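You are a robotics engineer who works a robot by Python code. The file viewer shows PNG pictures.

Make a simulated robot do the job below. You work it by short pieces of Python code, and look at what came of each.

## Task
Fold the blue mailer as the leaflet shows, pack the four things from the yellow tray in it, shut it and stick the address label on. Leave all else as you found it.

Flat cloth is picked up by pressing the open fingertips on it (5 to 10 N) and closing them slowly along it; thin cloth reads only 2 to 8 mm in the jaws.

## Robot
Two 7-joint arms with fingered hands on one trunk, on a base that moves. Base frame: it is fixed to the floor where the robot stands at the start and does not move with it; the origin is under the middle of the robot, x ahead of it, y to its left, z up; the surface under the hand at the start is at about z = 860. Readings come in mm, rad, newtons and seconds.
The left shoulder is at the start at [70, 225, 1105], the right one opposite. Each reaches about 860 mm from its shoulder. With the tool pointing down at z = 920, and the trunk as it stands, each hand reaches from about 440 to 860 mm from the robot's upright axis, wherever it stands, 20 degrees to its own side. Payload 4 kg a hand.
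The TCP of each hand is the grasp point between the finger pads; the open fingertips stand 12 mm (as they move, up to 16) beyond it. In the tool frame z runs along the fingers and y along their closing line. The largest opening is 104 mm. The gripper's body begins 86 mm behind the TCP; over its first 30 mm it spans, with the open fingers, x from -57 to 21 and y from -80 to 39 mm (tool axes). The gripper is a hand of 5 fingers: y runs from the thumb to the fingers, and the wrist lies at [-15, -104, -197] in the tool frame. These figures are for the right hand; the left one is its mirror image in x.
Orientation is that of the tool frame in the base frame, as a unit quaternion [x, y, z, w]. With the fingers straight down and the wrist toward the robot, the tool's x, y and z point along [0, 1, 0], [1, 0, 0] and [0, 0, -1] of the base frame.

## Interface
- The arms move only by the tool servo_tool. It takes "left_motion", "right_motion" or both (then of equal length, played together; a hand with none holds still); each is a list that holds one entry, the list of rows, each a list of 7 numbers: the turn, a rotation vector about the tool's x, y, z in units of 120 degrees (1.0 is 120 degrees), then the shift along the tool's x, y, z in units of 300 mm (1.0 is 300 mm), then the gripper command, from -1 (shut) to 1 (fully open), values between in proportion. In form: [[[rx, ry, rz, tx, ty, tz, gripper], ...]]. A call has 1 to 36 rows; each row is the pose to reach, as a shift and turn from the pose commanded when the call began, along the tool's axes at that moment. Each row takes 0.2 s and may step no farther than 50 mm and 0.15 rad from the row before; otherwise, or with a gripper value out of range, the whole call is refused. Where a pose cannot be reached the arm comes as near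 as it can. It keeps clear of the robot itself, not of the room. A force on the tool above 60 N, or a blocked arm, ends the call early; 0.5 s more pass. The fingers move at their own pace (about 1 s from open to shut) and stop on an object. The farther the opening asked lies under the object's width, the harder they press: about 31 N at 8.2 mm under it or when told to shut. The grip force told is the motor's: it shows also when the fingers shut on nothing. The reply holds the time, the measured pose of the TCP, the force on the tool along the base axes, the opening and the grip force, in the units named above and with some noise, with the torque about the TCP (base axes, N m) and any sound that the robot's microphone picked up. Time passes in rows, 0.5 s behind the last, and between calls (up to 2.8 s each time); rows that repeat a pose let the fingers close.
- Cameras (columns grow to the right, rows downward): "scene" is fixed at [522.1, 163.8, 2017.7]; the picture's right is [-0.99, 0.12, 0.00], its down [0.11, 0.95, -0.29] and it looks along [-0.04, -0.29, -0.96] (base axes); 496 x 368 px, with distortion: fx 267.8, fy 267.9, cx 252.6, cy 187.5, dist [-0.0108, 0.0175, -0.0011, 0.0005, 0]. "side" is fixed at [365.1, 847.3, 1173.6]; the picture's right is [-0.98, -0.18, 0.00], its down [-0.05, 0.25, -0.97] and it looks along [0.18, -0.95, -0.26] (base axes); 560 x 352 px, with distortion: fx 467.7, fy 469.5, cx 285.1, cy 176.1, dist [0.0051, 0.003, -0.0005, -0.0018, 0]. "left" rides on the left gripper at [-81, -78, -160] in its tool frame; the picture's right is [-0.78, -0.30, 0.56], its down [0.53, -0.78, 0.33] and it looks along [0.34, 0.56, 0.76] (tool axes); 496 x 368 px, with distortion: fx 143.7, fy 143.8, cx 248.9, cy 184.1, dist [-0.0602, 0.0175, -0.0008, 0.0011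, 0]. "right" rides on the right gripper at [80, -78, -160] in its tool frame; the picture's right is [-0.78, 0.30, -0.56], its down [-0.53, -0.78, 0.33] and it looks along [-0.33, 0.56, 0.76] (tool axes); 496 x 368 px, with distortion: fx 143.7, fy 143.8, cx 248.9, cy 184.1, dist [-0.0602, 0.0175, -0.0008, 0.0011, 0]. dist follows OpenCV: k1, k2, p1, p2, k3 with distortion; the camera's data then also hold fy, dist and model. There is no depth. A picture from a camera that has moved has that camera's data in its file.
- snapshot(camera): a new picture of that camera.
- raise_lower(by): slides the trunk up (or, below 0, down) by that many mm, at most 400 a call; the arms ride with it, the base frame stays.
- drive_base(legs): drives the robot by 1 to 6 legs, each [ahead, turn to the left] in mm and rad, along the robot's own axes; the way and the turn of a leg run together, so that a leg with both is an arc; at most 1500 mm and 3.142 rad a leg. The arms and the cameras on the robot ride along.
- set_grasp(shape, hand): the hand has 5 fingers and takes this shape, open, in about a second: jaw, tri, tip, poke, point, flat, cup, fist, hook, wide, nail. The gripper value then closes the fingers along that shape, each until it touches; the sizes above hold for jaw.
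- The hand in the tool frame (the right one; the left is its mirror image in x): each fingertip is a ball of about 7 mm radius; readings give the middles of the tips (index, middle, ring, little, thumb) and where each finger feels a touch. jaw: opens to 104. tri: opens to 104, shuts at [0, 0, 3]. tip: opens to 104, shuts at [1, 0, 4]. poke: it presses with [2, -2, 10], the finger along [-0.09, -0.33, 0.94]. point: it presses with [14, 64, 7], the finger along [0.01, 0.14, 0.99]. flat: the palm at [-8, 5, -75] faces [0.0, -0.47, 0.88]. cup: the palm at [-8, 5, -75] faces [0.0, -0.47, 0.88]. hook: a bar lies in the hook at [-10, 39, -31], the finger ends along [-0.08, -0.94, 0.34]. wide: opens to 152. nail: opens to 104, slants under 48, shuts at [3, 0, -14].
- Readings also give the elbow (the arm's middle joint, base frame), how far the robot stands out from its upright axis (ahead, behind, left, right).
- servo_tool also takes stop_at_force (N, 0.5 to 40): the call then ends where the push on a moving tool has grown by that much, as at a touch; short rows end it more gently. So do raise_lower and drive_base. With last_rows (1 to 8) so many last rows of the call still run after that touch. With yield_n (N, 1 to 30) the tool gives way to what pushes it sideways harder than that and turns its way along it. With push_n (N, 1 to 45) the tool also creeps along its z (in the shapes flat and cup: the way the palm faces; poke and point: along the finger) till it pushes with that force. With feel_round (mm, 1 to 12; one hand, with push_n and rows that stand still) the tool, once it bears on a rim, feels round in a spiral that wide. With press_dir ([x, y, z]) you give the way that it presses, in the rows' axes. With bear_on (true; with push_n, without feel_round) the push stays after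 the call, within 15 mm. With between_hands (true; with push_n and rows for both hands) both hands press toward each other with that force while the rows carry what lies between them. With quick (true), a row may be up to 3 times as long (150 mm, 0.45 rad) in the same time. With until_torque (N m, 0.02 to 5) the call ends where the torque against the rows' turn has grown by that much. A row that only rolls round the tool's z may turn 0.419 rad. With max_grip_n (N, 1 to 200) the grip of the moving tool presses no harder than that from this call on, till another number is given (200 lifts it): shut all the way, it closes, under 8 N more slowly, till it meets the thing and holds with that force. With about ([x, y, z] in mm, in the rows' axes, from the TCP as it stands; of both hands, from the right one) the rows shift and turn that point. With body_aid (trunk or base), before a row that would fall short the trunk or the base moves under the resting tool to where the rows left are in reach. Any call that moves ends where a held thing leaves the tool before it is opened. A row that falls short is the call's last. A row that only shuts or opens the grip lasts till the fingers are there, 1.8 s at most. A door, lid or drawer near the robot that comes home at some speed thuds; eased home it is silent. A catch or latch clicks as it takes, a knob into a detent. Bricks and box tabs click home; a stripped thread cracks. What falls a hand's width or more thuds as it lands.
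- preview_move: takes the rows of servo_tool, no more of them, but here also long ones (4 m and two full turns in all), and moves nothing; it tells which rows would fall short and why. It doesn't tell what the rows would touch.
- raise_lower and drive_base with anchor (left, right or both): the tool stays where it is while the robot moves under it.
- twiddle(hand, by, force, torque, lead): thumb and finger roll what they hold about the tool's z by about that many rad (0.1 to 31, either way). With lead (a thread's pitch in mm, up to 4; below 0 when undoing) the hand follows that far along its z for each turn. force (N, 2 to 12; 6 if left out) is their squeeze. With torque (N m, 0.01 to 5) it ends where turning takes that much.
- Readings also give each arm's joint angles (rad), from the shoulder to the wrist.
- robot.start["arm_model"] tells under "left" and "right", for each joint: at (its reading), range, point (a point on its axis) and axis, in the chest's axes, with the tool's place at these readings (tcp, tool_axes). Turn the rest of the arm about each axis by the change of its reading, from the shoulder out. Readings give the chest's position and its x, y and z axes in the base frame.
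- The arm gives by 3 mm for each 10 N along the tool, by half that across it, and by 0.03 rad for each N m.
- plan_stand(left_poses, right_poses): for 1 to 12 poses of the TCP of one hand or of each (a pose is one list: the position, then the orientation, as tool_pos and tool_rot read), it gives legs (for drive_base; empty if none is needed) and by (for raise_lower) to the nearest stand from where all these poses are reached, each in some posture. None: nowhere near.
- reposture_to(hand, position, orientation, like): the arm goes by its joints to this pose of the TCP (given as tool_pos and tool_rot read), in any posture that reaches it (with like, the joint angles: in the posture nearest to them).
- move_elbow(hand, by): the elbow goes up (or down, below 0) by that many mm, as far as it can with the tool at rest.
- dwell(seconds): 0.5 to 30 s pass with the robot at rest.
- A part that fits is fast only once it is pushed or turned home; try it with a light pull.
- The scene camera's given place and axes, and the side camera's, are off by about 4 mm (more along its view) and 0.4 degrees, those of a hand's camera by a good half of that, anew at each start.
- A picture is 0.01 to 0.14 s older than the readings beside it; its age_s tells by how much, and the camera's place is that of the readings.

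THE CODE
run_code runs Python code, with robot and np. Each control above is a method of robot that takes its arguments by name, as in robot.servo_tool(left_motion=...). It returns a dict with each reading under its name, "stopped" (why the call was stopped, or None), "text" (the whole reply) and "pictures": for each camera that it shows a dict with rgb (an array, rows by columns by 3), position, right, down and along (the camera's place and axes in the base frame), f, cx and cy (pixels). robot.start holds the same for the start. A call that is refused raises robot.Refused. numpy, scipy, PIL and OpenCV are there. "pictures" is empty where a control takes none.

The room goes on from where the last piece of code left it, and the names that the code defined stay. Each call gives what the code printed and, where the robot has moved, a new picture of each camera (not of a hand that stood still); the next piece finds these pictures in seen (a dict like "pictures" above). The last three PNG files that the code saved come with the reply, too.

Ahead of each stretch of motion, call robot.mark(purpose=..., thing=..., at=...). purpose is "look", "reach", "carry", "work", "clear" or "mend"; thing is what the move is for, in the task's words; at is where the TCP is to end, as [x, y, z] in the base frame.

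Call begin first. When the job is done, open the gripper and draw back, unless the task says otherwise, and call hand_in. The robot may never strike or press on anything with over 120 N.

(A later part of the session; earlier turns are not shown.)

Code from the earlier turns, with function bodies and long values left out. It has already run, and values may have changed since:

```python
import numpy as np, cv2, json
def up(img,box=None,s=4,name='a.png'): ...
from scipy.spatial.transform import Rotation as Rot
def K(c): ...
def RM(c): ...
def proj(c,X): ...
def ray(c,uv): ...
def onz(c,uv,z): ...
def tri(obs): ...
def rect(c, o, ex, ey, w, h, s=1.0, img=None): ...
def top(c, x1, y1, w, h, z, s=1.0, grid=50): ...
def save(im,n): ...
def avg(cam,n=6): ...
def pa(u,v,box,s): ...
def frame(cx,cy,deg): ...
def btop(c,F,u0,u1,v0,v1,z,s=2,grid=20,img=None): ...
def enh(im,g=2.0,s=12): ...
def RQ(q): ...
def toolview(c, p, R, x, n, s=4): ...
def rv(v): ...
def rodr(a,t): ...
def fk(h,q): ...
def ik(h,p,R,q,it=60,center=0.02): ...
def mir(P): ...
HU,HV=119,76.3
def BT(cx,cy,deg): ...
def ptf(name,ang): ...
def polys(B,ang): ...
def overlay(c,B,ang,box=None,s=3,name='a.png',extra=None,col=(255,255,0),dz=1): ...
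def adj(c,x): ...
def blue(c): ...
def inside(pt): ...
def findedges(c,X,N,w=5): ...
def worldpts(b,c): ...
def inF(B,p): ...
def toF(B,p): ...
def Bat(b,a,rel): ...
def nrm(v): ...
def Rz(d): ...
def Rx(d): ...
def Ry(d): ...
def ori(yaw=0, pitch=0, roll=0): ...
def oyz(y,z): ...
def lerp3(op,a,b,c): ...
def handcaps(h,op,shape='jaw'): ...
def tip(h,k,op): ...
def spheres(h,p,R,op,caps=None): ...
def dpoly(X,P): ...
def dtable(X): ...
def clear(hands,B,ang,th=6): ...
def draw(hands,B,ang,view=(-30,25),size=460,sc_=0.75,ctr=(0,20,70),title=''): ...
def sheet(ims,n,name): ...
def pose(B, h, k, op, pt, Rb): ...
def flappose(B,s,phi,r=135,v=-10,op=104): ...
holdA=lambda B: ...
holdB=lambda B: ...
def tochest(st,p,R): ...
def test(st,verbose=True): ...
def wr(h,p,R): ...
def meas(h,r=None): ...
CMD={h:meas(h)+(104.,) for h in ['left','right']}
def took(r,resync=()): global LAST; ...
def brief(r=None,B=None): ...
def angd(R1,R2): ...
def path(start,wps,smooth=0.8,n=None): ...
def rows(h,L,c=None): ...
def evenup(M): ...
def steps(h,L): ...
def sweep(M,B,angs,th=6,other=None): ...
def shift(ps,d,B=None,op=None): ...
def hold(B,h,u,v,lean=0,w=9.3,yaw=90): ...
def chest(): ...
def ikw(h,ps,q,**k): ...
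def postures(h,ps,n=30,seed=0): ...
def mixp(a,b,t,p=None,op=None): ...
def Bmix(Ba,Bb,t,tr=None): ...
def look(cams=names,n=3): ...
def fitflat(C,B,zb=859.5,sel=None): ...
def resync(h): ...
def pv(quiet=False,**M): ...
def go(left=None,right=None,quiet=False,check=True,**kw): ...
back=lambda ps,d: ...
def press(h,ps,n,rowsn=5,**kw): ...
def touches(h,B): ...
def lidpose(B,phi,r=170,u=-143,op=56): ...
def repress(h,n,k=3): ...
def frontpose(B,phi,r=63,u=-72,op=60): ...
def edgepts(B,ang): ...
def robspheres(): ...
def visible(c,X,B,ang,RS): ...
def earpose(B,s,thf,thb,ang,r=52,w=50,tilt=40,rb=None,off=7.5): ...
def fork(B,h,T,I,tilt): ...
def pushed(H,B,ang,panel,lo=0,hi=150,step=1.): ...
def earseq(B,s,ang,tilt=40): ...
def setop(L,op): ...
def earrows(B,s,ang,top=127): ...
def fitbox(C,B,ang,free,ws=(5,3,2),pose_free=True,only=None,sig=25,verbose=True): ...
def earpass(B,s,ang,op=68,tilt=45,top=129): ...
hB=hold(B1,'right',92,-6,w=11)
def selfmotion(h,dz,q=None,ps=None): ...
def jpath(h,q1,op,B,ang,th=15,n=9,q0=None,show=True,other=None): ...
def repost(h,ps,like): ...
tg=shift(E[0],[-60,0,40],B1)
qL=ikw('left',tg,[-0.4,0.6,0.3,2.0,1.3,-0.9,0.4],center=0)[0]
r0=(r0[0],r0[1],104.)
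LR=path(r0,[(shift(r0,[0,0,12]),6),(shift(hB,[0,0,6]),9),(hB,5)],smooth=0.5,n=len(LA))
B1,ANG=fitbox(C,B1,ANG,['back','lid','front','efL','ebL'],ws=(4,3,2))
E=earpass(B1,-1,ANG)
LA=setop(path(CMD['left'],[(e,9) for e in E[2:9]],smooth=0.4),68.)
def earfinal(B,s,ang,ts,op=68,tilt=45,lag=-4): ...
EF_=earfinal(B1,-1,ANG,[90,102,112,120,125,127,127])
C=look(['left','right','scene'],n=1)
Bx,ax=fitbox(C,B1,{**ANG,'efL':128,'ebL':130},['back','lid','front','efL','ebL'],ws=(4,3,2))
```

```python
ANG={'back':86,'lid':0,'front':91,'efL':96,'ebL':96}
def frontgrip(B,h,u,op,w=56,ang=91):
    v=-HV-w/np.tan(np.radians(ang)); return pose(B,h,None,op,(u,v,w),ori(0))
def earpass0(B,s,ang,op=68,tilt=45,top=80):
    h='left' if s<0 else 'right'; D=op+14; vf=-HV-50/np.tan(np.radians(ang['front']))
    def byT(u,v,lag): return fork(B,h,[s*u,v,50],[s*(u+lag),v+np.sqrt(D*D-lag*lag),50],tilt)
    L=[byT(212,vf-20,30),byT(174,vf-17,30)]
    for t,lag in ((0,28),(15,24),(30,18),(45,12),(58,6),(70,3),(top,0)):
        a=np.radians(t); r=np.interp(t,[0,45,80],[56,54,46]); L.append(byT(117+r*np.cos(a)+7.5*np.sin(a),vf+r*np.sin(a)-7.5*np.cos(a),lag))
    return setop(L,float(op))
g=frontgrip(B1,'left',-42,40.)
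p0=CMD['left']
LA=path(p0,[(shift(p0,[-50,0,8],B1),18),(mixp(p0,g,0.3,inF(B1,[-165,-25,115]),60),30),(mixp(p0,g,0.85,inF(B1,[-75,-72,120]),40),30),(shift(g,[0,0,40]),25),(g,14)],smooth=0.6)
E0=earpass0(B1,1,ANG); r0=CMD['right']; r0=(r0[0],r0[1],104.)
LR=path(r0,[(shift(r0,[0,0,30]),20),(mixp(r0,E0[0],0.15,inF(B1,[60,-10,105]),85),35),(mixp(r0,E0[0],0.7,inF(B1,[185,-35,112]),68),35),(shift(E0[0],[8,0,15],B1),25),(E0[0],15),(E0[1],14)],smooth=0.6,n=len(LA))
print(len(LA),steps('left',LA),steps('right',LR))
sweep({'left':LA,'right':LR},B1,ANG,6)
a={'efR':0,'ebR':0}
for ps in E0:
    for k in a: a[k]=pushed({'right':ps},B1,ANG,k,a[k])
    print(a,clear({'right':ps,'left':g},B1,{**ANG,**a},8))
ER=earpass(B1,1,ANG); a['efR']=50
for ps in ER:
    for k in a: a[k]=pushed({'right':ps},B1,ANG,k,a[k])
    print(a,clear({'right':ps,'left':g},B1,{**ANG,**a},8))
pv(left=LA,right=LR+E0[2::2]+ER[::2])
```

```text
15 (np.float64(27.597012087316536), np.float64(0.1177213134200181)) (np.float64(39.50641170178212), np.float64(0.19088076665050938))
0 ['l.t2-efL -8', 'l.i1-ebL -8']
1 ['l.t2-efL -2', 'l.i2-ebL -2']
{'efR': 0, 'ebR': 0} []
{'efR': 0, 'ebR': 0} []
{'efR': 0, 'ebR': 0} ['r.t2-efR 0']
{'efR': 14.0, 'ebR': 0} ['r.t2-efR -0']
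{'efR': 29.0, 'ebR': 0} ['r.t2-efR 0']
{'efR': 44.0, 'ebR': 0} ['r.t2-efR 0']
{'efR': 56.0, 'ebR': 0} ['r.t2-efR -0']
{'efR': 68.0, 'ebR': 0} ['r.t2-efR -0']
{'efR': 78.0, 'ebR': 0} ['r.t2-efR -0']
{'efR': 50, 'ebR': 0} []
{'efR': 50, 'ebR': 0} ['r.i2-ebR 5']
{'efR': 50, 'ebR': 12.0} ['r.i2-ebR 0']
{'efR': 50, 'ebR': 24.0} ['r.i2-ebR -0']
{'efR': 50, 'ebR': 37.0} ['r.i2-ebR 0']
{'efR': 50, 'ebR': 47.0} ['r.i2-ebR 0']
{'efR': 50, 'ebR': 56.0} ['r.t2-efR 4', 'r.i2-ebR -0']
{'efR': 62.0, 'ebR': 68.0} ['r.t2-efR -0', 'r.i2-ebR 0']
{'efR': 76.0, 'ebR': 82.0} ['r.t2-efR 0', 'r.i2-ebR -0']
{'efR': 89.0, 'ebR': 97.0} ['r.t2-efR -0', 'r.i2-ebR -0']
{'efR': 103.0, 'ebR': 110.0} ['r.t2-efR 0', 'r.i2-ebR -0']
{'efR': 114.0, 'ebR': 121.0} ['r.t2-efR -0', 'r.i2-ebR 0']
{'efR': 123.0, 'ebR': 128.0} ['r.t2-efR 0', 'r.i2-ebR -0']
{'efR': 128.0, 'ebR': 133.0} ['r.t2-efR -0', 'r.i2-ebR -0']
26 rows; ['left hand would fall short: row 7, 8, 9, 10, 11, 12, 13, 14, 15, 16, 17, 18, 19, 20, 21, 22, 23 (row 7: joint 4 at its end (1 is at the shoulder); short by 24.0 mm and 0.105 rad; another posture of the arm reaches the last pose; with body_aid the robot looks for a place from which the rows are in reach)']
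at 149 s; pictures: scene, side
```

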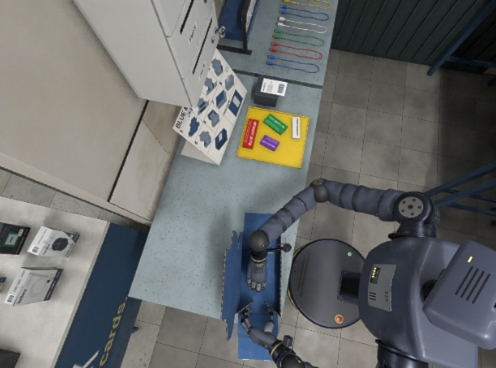

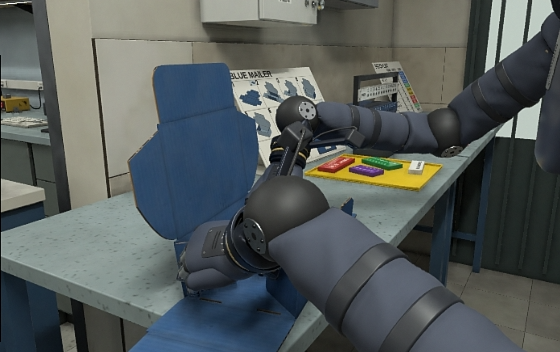

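```python
g=frontgrip(B1,'left',28,40.)
LA=path(p0,[(shift(p0,[-45,0,8],B1),18),(mixp(p0,g,0.1,inF(B1,[-150,5,100]),68),25),(mixp(p0,g,0.45,inF(B1,[-75,-10,108]),50),25),(mixp(p0,g,0.9,inF(B1,[0,-62,105]),40),25),(shift(g,[0,0,36]),22),(g,14)],smooth=0.6)
LR=path(r0,[(shift(r0,[0,0,30]),20),(mixp(r0,E0[0],0.3,inF(B1,[70,-10,105]),85),35),(mixp(r0,E0[0],0.75,inF(B1,[185,-35,112]),68),35),(shift(E0[0],[8,0,15],B1),25),(E0[0],15),(E0[1],14)],smooth=0.6)
n=max(len(LA),len(LR)); print(len(LA),len(LR))
LA=path(p0,[(shift(p0,[-45,0,8],B1),18),(mixp(p0,g,0.1,inF(B1,[-150,5,100]),68),25),(mixp(p0,g,0.45,inF(B1,[-75,-10,108]),50),25),(mixp(p0,g,0.9,inF(B1,[0,-62,105]),40),25),(shift(g,[0,0,36]),22),(g,14)],smooth=0.6,n=n)
print(steps('left',LA),steps('right',LR))
sweep({'left':LA,'right':LR},B1,ANG,6)
a={'efR':50,'ebR':0}
for ps in E0[::2]+ER[::2]+ER[-1:]:
    print([c for c in clear({'right':ps,'left':g},B1,{**ANG,'efR':128},15) if c[0]!='r'],end='')
B2=Bat(185,135,-22)
pv(left=LA+[LA[-1]]*11+[frontgrip(B2,'left',28,0.)],right=evenup({'a':LA,'b':LR})['b']+E0[2::2]+ER[::2])
```

```text
17 23
(np.float64(17.676415143235992), np.float64(0.06854234651567828)) (np.float64(18.366431799712007), np.float64(0.12448745594654749))
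0 ['l.t1-efL -7', 'l.i1-ebL -8', 'r.m2-base 5']
1 ['l.t2-efL -7', 'l.i2-ebL -6']
2 ['l.t2-efL 3', 'l.i2-ebL 2']
[][][][][][][][][][][][][]35 rows; ['every row is in reach']
at 151 s; pictures: scene, side
```

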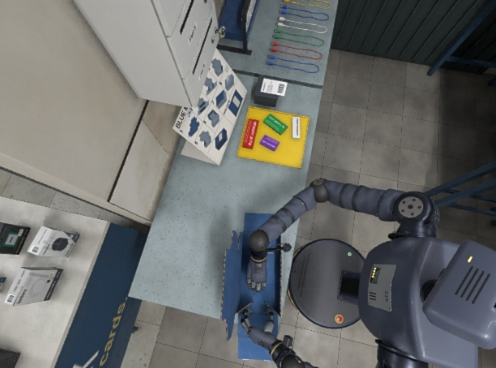

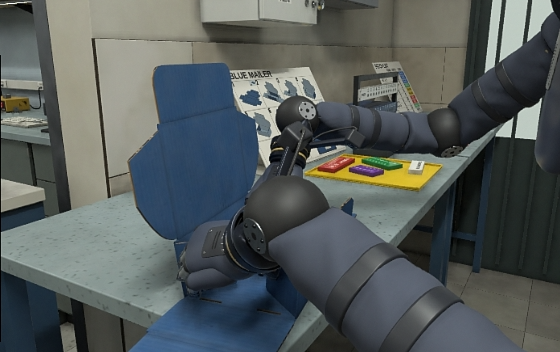

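```python
LA2=LA[:4]; LA3=path(LA2[-1],[(mixp(p0,g,0.1,inF(B1,[-150,5,100]),68),25),(mixp(p0,g,0.45,inF(B1,[-75,-10,108]),50),25),(mixp(p0,g,0.9,inF(B1,[0,-62,105]),40),25),(shift(g,[0,0,36]),22),(g,14)],smooth=0.6,n=len(LR))
L_=LA2+LA3; R_=[r0]*4+LR
sweep({'left':L_,'right':R_},B1,ANG,6)
robot.mark(purpose='reach',thing='blue mailer',at=g[0].round().tolist())
r=go(left=L_,right=R_)
C=look(n=1); B1,ANG=fitbox(C,B1,ANG,['back','lid','front','efL','ebL'],ws=(5,3,2))
touches('left',B1); touches('right',B1)
overlay(C['side'],B1,ANG,(100,40,400,352),4,'a.png'); overlay(C['left'],B1,ANG,(100,60,450,368),3.5,'b.png')
```

```text
0 ['l.t1-efL -7', 'l.i1-ebL -8', 'r.m2-base -4', 'r.m2-TABLE -2']
1 ['l.t2-efL -7', 'l.i2-ebL -6', 'r.m2-base -4', 'r.m2-TABLE -2']
2 ['l.t2-efL 3', 'l.i2-ebL 2', 'r.m2-base -4', 'r.m2-TABLE -2']
3 ['r.m2-base -4', 'r.m2-TABLE -2']
4 ['r.m2-base 5']
t 159.0 stopped: None
  left pos [422.8 206.2 916.2] err [0.2 1.  0.2] 0.3deg F [-1.2, 0.7, 0.8] T [-0.03, 0.01, -0.03] w 37.4 gf 0.0 q [ 1.18  0.42 -1.69  2.28  0.54 -1.9   2.  ]
  right pos [415.1  37.7 906.5] err [-1.2 -1.4 -3.4] 0.5deg F [-0.5, 0.5, 0.1] T [0.01, 0.05, 0.01] w 66.7 gf 0.1 q [-0.1   0.59 -0.3   2.23  0.56 -0.9   1.01]
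  > left joints allow a turn about the tool's z of: [1.571, -0.873]
  > right joints allow a turn about the tool's z of: [1.92, -0.524]
{'scene': 443, 'side': 336, 'left': 254, 'right': 241} pose [502.4 222.3  -9.5] {'back': 80.0, 'lid': 13.0, 'front': 84.0, 'efL': 102.1, 'ebL': 100.1} med 0.88
left tips in box: [[34.8, -48.1, 52.2], [17.3, -49.0, 52.8], [1.8, -48.1, 56.3], [-14.0, -46.2, 70.1], [28.9, -103.1, 53.4]]
right tips in box: [[204.4, -15.6, 48.5], [216.0, -19.1, 35.8], [228.6, -23.4, 27.5], [248.1, -28.5, 26.2], [179.4, -94.7, 44.2]]
at 159 s; pictures: scene, right, left, side, a.png, b.png
```

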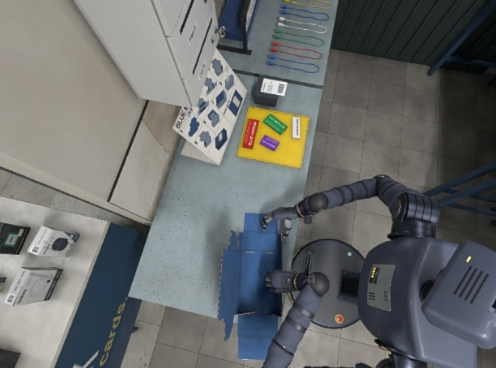

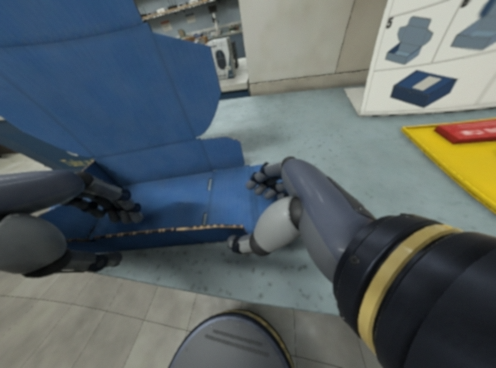

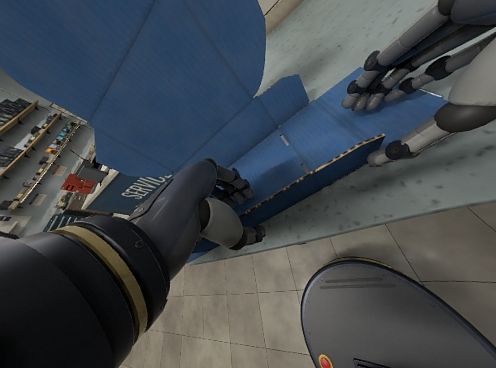

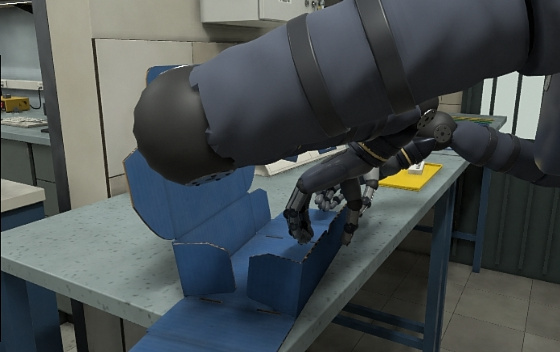

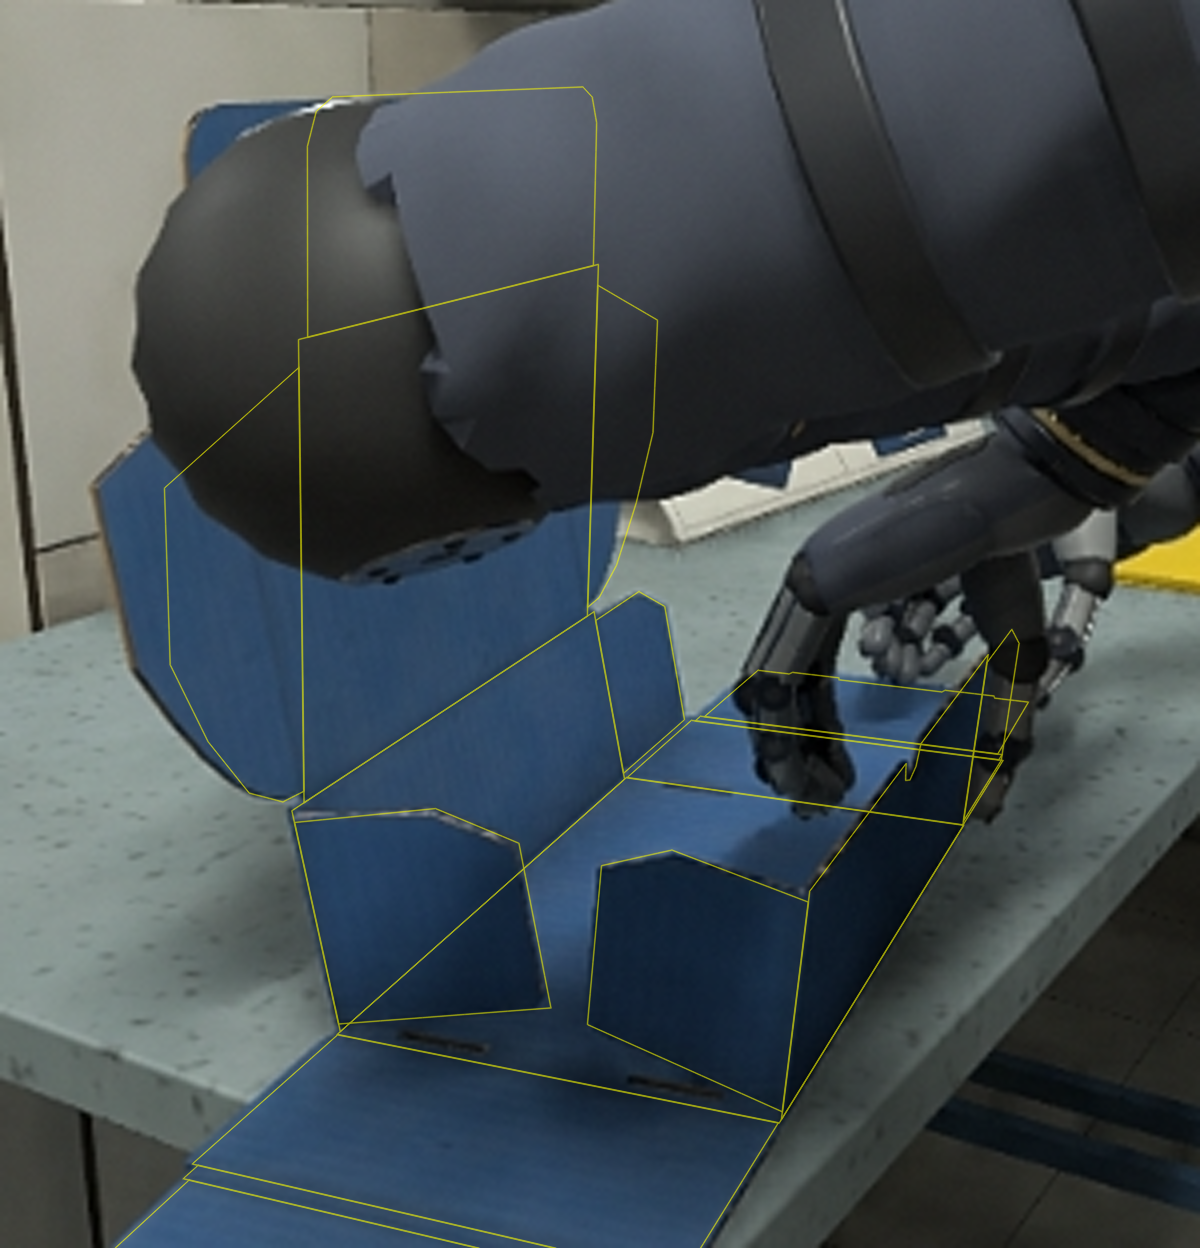

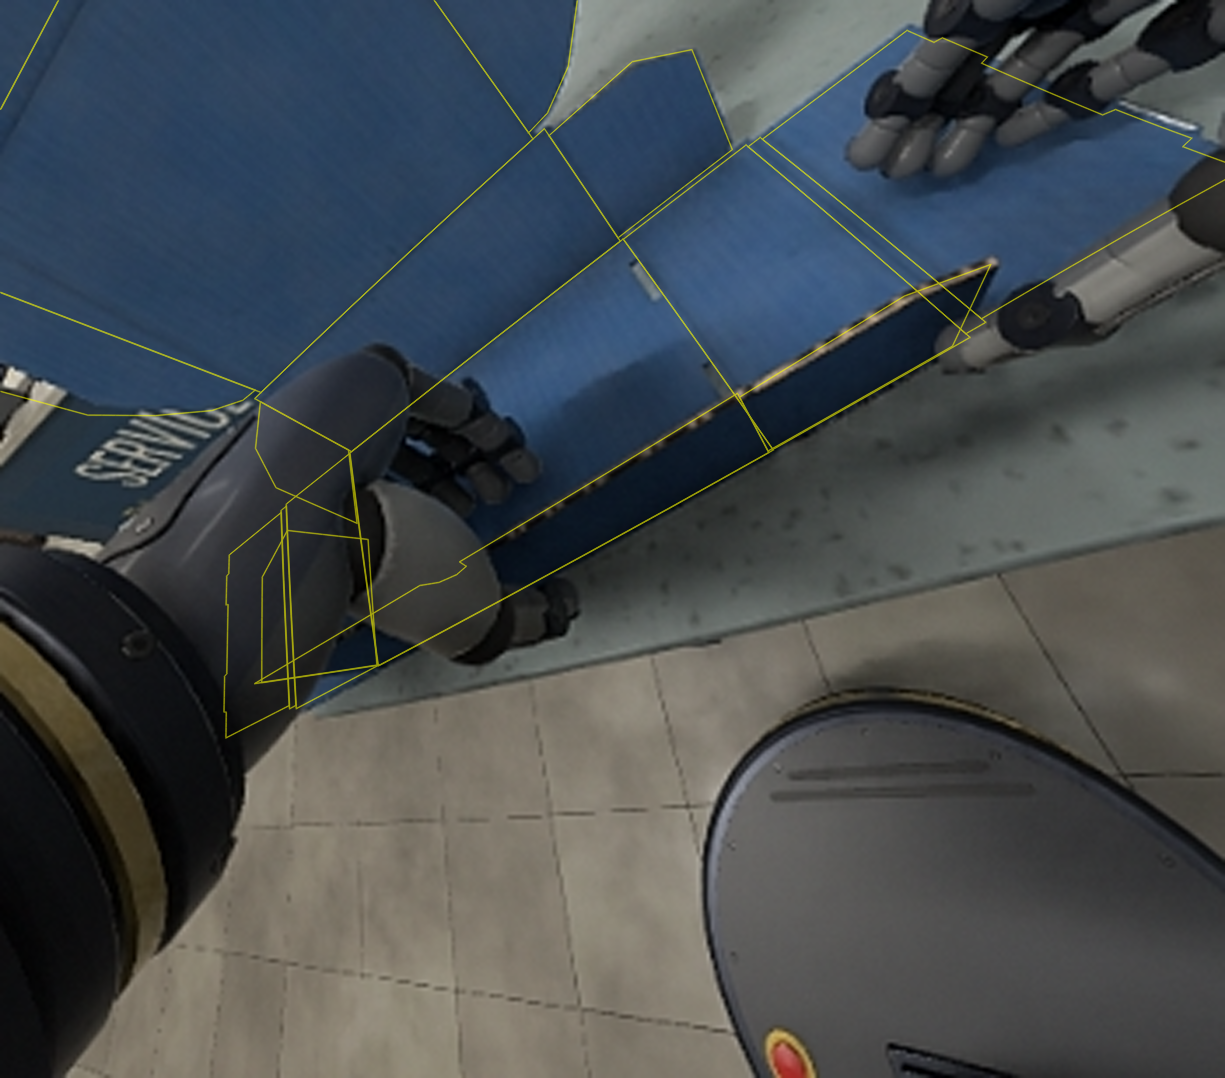

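```python
ANG.update(back=80,lid=0)
robot.mark(purpose='reach',thing='blue mailer',at=g[0].round().tolist())
r=go(left=[shift(g,[0,0,0],op=0.)],max_grip_n=28); touches('left',B1)
repress('left',11,5); brief(); touches('left',B1)
C=look(n=1); B1,ANG=fitbox(C,B1,{**ANG,'front':90},['back','lid','front','efL','ebL'],ws=(4,3,2))
overlay(C['right'],B1,ANG,(0,0,330,300),4,'a.png')
```

```text
t 160.7 stopped: None
  left pos [422.9 206.3 916. ] err [0.3 1.1 0. ] 0.3deg F [-0.1, 1.1, 0.1] T [0.01, -0.05, 0.0] w 2.4 gf 28.5 q [ 1.18  0.42 -1.69  2.28  0.54 -1.91  2.  ]
  right pos [415.1  37.3 906.3] err [-1.2 -1.8 -3.6] 0.5deg F [-0.7, 0.0, 0.1] T [-0.02, 0.04, 0.0] w 66.7 gf 0.0 q [-0.1   0.59 -0.3   2.23  0.56 -0.9   1.01]
  > left_mean force: [-0.24, -0.01, 0.15]
  > left_touch: [[-7.4, -2.7, 3.8], [12.1, -2.2, 2.4], [28.3, -1.9, 0.8], -, [-0.8, -5.2, 2.1]]
  > right_mean force: [0.14, 0.0, 0.12]
  > left joints allow a turn about the tool's z of: [1.571, -0.873]
left touch in box: [[36.2, -78.4, 52.2], [16.7, -78.0, 53.7], [0.6, -77.8, 55.3], None, [29.7, -80.9, 53.9]]
left tips in box: [[35.0, -72.9, 51.8], [17.3, -72.1, 53.3], [0.5, -71.7, 55.3], [-13.7, -72.0, 68.3], [29.5, -86.1, 53.9]]
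t 161.9 stopped: None
  left pos [424.  206.9 915.4] err [-0.1  0.1  3.2] 0.4deg F [-0.4, 0.3, 10.7] T [-0.04, 0.03, -0.13] w 0.0 gf 28.1 q [ 1.18  0.42 -1.7   2.28  0.52 -1.9   2.  ]
  right pos [415.3  37.2 907.4] err [-1.  -1.9 -2.5] 0.5deg F [0.0, 0.2, 0.0] T [-0.02, 0.03, -0.03] w 66.7 gf 0.1 q [-0.1   0.59 -0.3   2.23  0.56 -0.9   1.01]
  > left_mean force: [0.17, 0.04, 8.78]
  > left_still pressing with: 11
  > left_touch: [[-5.6, -1.4, 3.5], [10.2, -1.5, 1.8], [27.9, -1.8, 0.9], [43.4, -3.4, -12.1], [-0.1, -5.5, 1.5]]
  > right_mean force: [0.09, 0.18, -0.02]
  > left joints allow a turn about the tool's z of: [1.571, -0.873]
left touch in box: [[33.7, -76.1, 51.9], [17.9, -76.3, 53.6], [0.2, -76.7, 54.4], [-15.3, -78.5, 67.4], [28.2, -80.3, 53.9]]
left tips in box: [[33.8, -72.9, 50.6], [18.5, -72.4, 53.0], [0.1, -72.1, 54.8], [-15.6, -73.6, 68.0], [29.6, -84.5, 53.4]]
{'scene': 407, 'side': 375, 'left': 264, 'right': 251} pose [502.8 223.   -8.1] {'back': 80.3, 'lid': 0.5, 'front': 86.3, 'efL': 101.0, 'ebL': 101.9} med 0.87
at 162 s; pictures: scene, left, side, a.png
```

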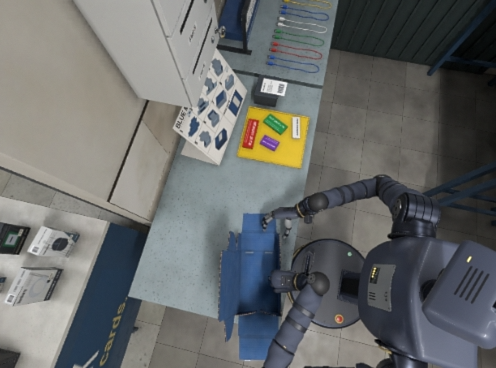

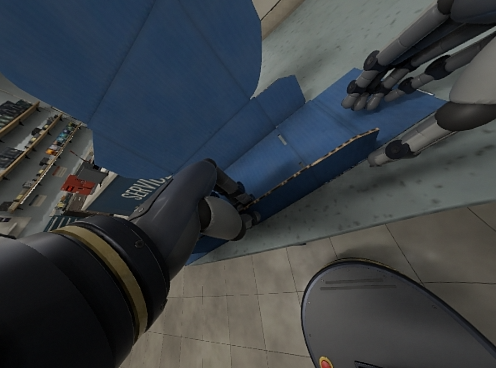

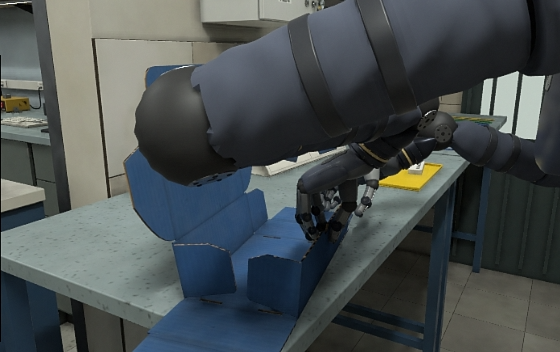

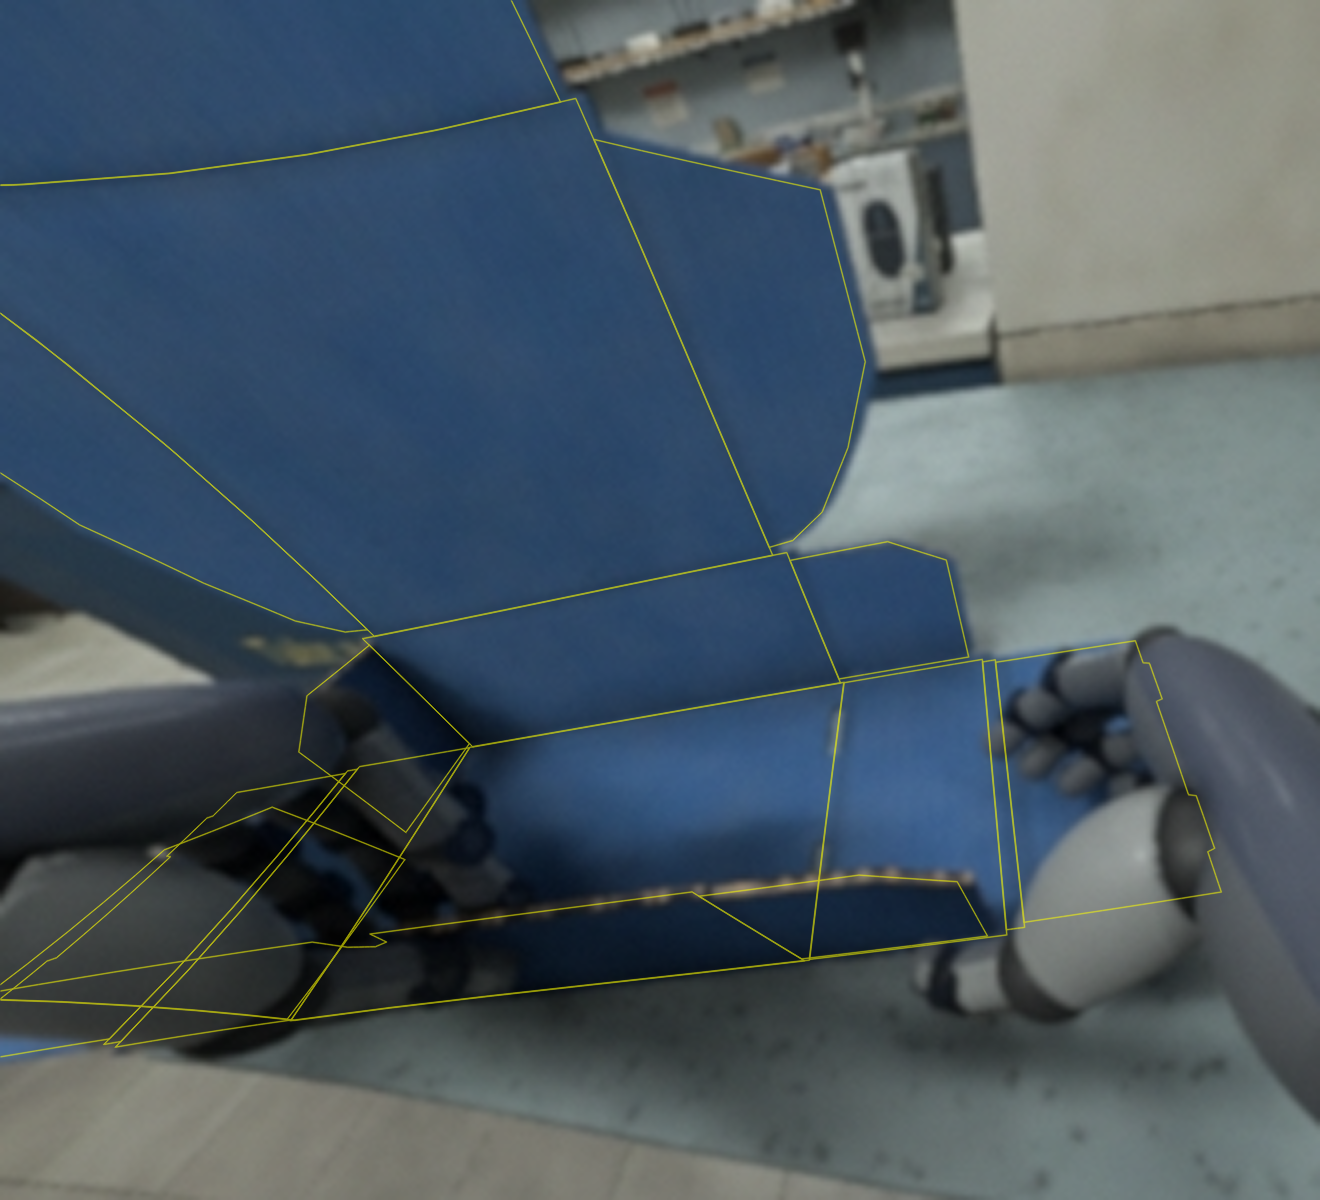

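```python
resync('right')
E0=earpass0(B1,1,ANG); ER=earpass(B1,1,ANG)
robot.mark(purpose='work',thing='blue mailer',at=ER[-1][0].round().tolist())
LR=setop(path(CMD['right'],[(e,10) for e in E0[2:]],smooth=0.4),68.)
r=go(right=LR,stop_at_force=9); touches('right',B1)
if not r['stopped']:
    LR=setop(path(CMD['right'],[(shift(E0[-1],[70,4,0],B1),22),(ER[0],20),(ER[1],13)],smooth=0.5),68.)
    r=go(right=LR); touches('right',B1)
C=look(n=1); B1,ANG=fitbox(C,B1,{**ANG,'efR':50},['back','lid','front','efR','ebR'],ws=(5,3,2))
overlay(C['right'],B1,ANG,(0,50,330,350),4,'a.png'); overlay(C['left'],B1,ANG,(200,0,496,260),4,'b.png')
```

```text
t 166.3 stopped: None
  left pos [424.3 206.8 915.4] err [ 0.2 -0.   3.2] 0.4deg F [0.6, -0.5, 9.7] T [-0.03, 0.0, -0.13] w 0.0 gf 27.9 q [ 1.18  0.42 -1.7   2.28  0.52 -1.9   2.  ]
  right pos [488.   85.7 907.3] err [-1.3 -1.3 -2.6] 0.5deg F [-0.1, -1.4, 0.0] T [0.05, 0.0, 0.09] w 66.4 gf 0.1 q [ 0.34  0.53 -0.56  1.89  1.   -0.95  0.62]
  > left_still pressing with: 11
  > left_touch: [[-5.7, -0.5, 3.8], [9.9, -2.1, 2.9], [28.0, -2.7, 0.7], [42.4, -3.1, -11.7], [-0.2, -5.4, 2.7]]
  > right_touch: [-, -, -, -, [2.9, -45.3, 10.4]]
  > right joints allow a turn about the tool's z of: [2.443, -3.142]
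right touch in box: [None, None, None, None, [128.8, -40.6, 42.2]]
right tips in box: [[130.8, 45.2, 48.7], [143.0, 45.9, 36.1], [156.4, 46.4, 27.9], [176.5, 48.7, 26.7], [135.5, -35.8, 44.8]]
t 169.3 stopped: None
  left pos [424.2 206.8 915.4] err [ 0.1 -0.   3.2] 0.4deg F [-0.6, -0.2, 10.3] T [-0.06, -0.05, -0.09] w 0.0 gf 27.9 q [ 1.18  0.42 -1.7   2.28  0.52 -1.9   2.  ]
  right pos [536.5  27.4 908.1] err [ 0.7  1.  -1.8] 0.4deg F [-0.1, -0.3, 0.1] T [-0.02, -0.04, -0.02] w 67.9 gf 0.1 q [ 0.6   0.48 -0.56  1.44  1.43 -1.1   0.09]
  > left_still pressing with: 11
  > left_touch: [[-6.2, -1.3, 3.7], [11.3, -1.6, 2.8], [26.5, -2.4, 0.3], [42.3, -2.9, -11.7], [0.6, -4.1, 2.1]]
  > right joints allow a turn about the tool's z of: [2.618, -1.396]
right tips in box: [[172.1, 98.5, 49.6], [183.8, 102.2, 37.0], [196.6, 105.9, 28.8], [215.6, 113.0, 27.7], [197.2, 19.1, 46.0]]
{'scene': 414, 'side': 367, 'left': 290, 'right': 301} pose [503.1 223.2  -8.2] {'back': 80.5, 'lid': 1.2, 'front': 86.0, 'efR': 47.3, 'ebR': -0.7} med 0.89
at 169 s; pictures: scene, right, side, a.png, b.png
```

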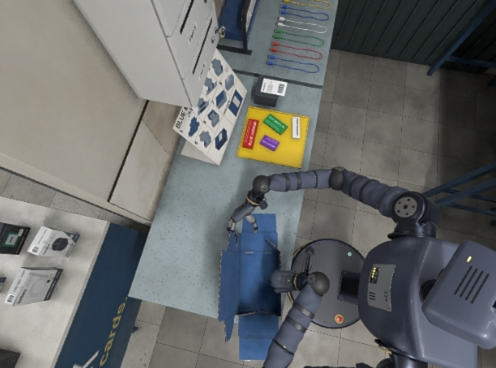

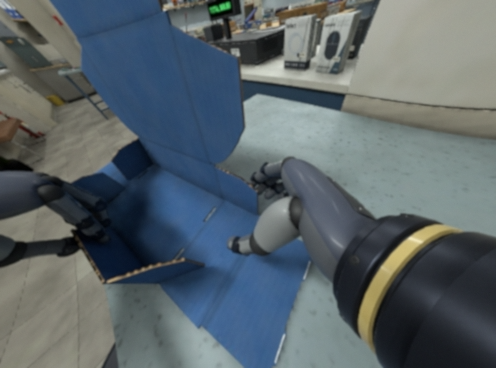

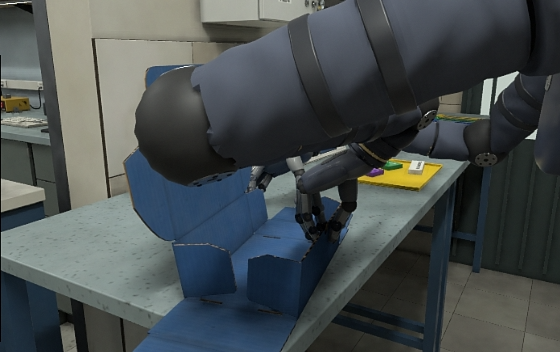

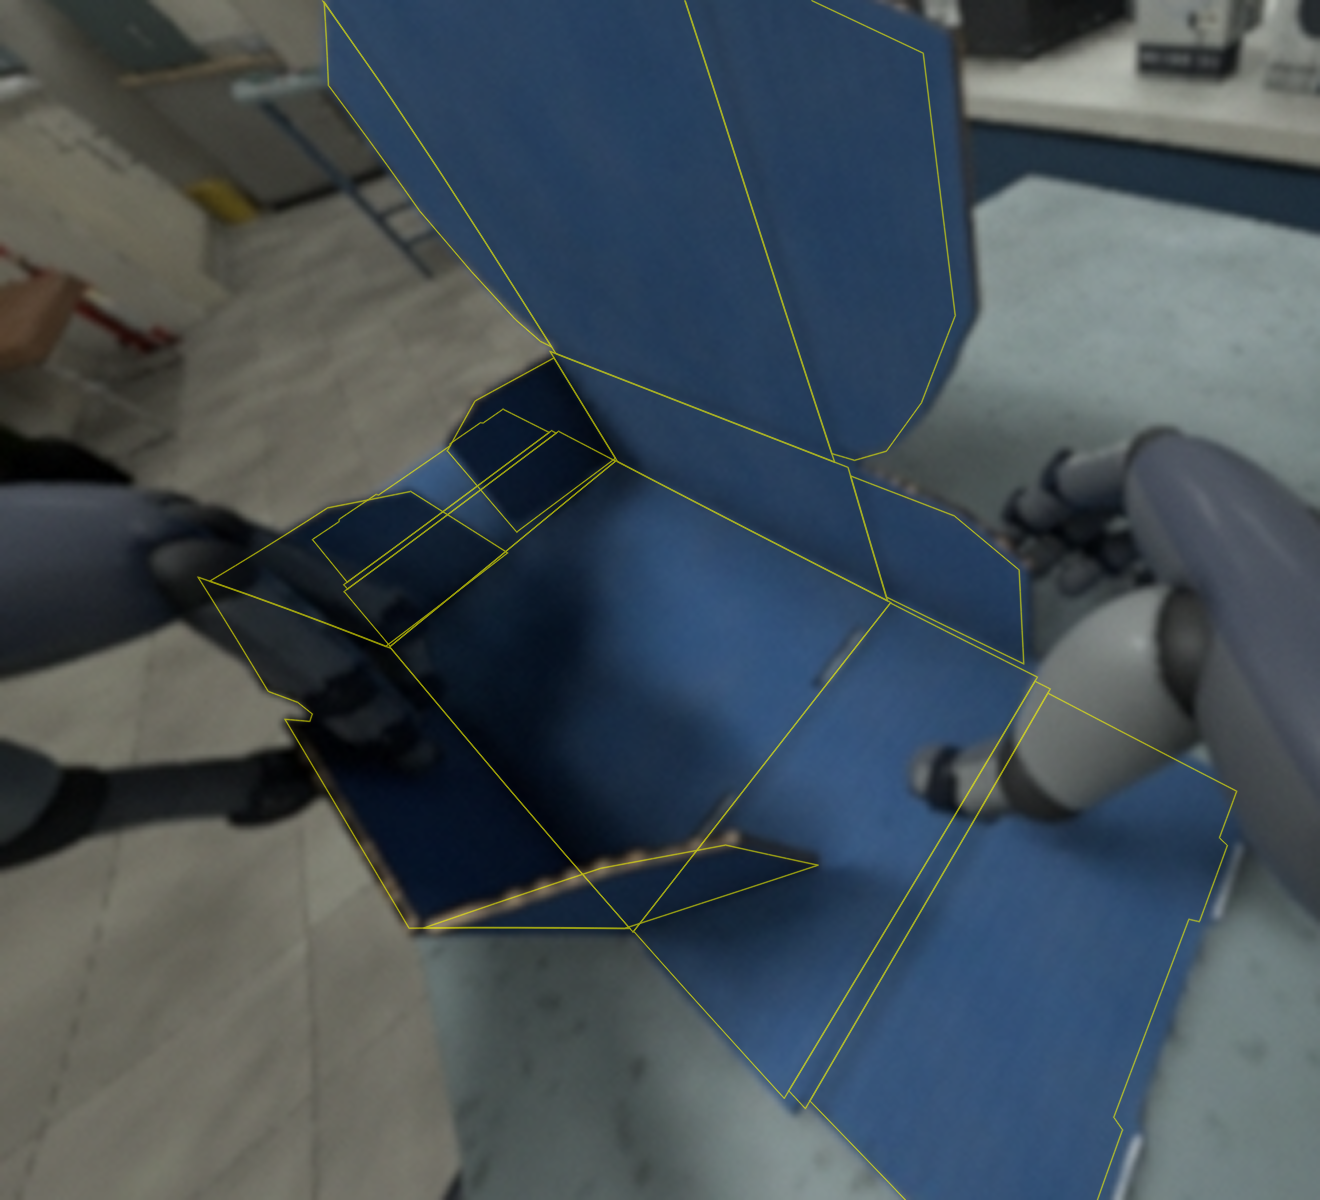

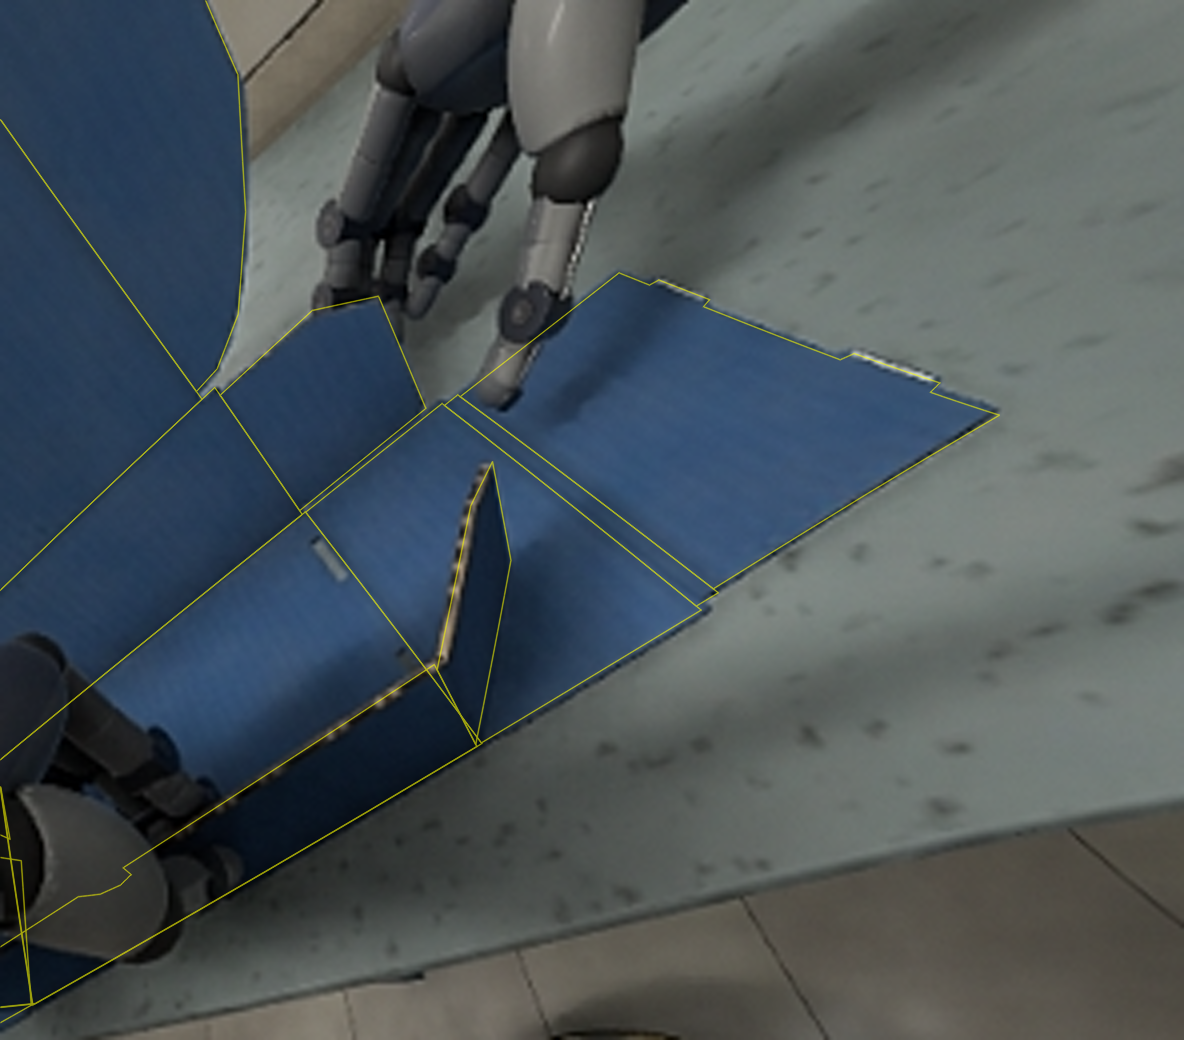

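```python
ER=earpass(B1,1,ANG)
wp=ER[2:8]+earfinal(B1,1,ANG,[78],lag=-2)+earfinal(B1,1,ANG,[92,105,116,123])
LR=setop(path(CMD['right'],[(e,9) for e in wp],smooth=0.4),68.)
r=go(right=LR+LR[-1:],stop_at_force=9); touches('right',B1)
C=look(n=1); Bx,ax=fitbox(C,B1,{**ANG,'efR':122,'ebR':122,'back':77},['back','lid','front','efR','ebR'],ws=(5,3,2))
overlay(C['right'],Bx,ax,(0,50,330,350),4,'a.png'); overlay(C['left'],Bx,ax,(200,0,496,260),4,'b.png')
```

```text
t 175.1 stopped: None
  left pos [423.7 206.7 915.1] err [-0.4 -0.1  2.9] 0.3deg F [0.3, -0.1, 10.1] T [-0.03, 0.01, -0.08] w 0.0 gf 27.8 q [ 1.18  0.42 -1.7   2.28  0.52 -1.9   2.  ]
  right pos [490.9 123.4 909.4] err [-0.5  0.9 -0.5] 0.4deg F [-0.8, -1.1, 0.2] T [0.02, -0.02, 0.0] w 54.7 gf 3.0 q [ 0.31  0.46 -0.61  1.95  0.8  -0.96  0.78]
  > left_still pressing with: 11
  > left_touch: [[-5.8, -1.5, 3.5], [11.3, -2.7, 2.8], [27.1, -1.7, -0.7], [43.1, -2.2, -11.9], [-0.4, -5.0, 2.3]]
  > right_touch: [[8.5, 36.2, 11.7], -, -, -, [4.1, -33.7, 11.4]]
  > right joints allow a turn about the tool's z of: [2.443, -3.316]
right touch in box: [[88.0, 39.0, 46.9], None, None, None, [87.9, -31.0, 44.3]]
right tips in box: [[96.1, 36.7, 49.9], [107.3, 39.7, 38.3], [121.1, 42.7, 30.1], [141.3, 44.0, 29.0], [96.8, -28.4, 46.8]]
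{'scene': 407, 'side': 352, 'left': 240, 'right': 189} pose [503.1 223.3  -8.2] {'back': 77.9, 'lid': 2.0, 'front': 86.4, 'efR': 130.1, 'ebR': 126.2} med 0.89
at 176 s; pictures: scene, right, side, a.png, b.png
```

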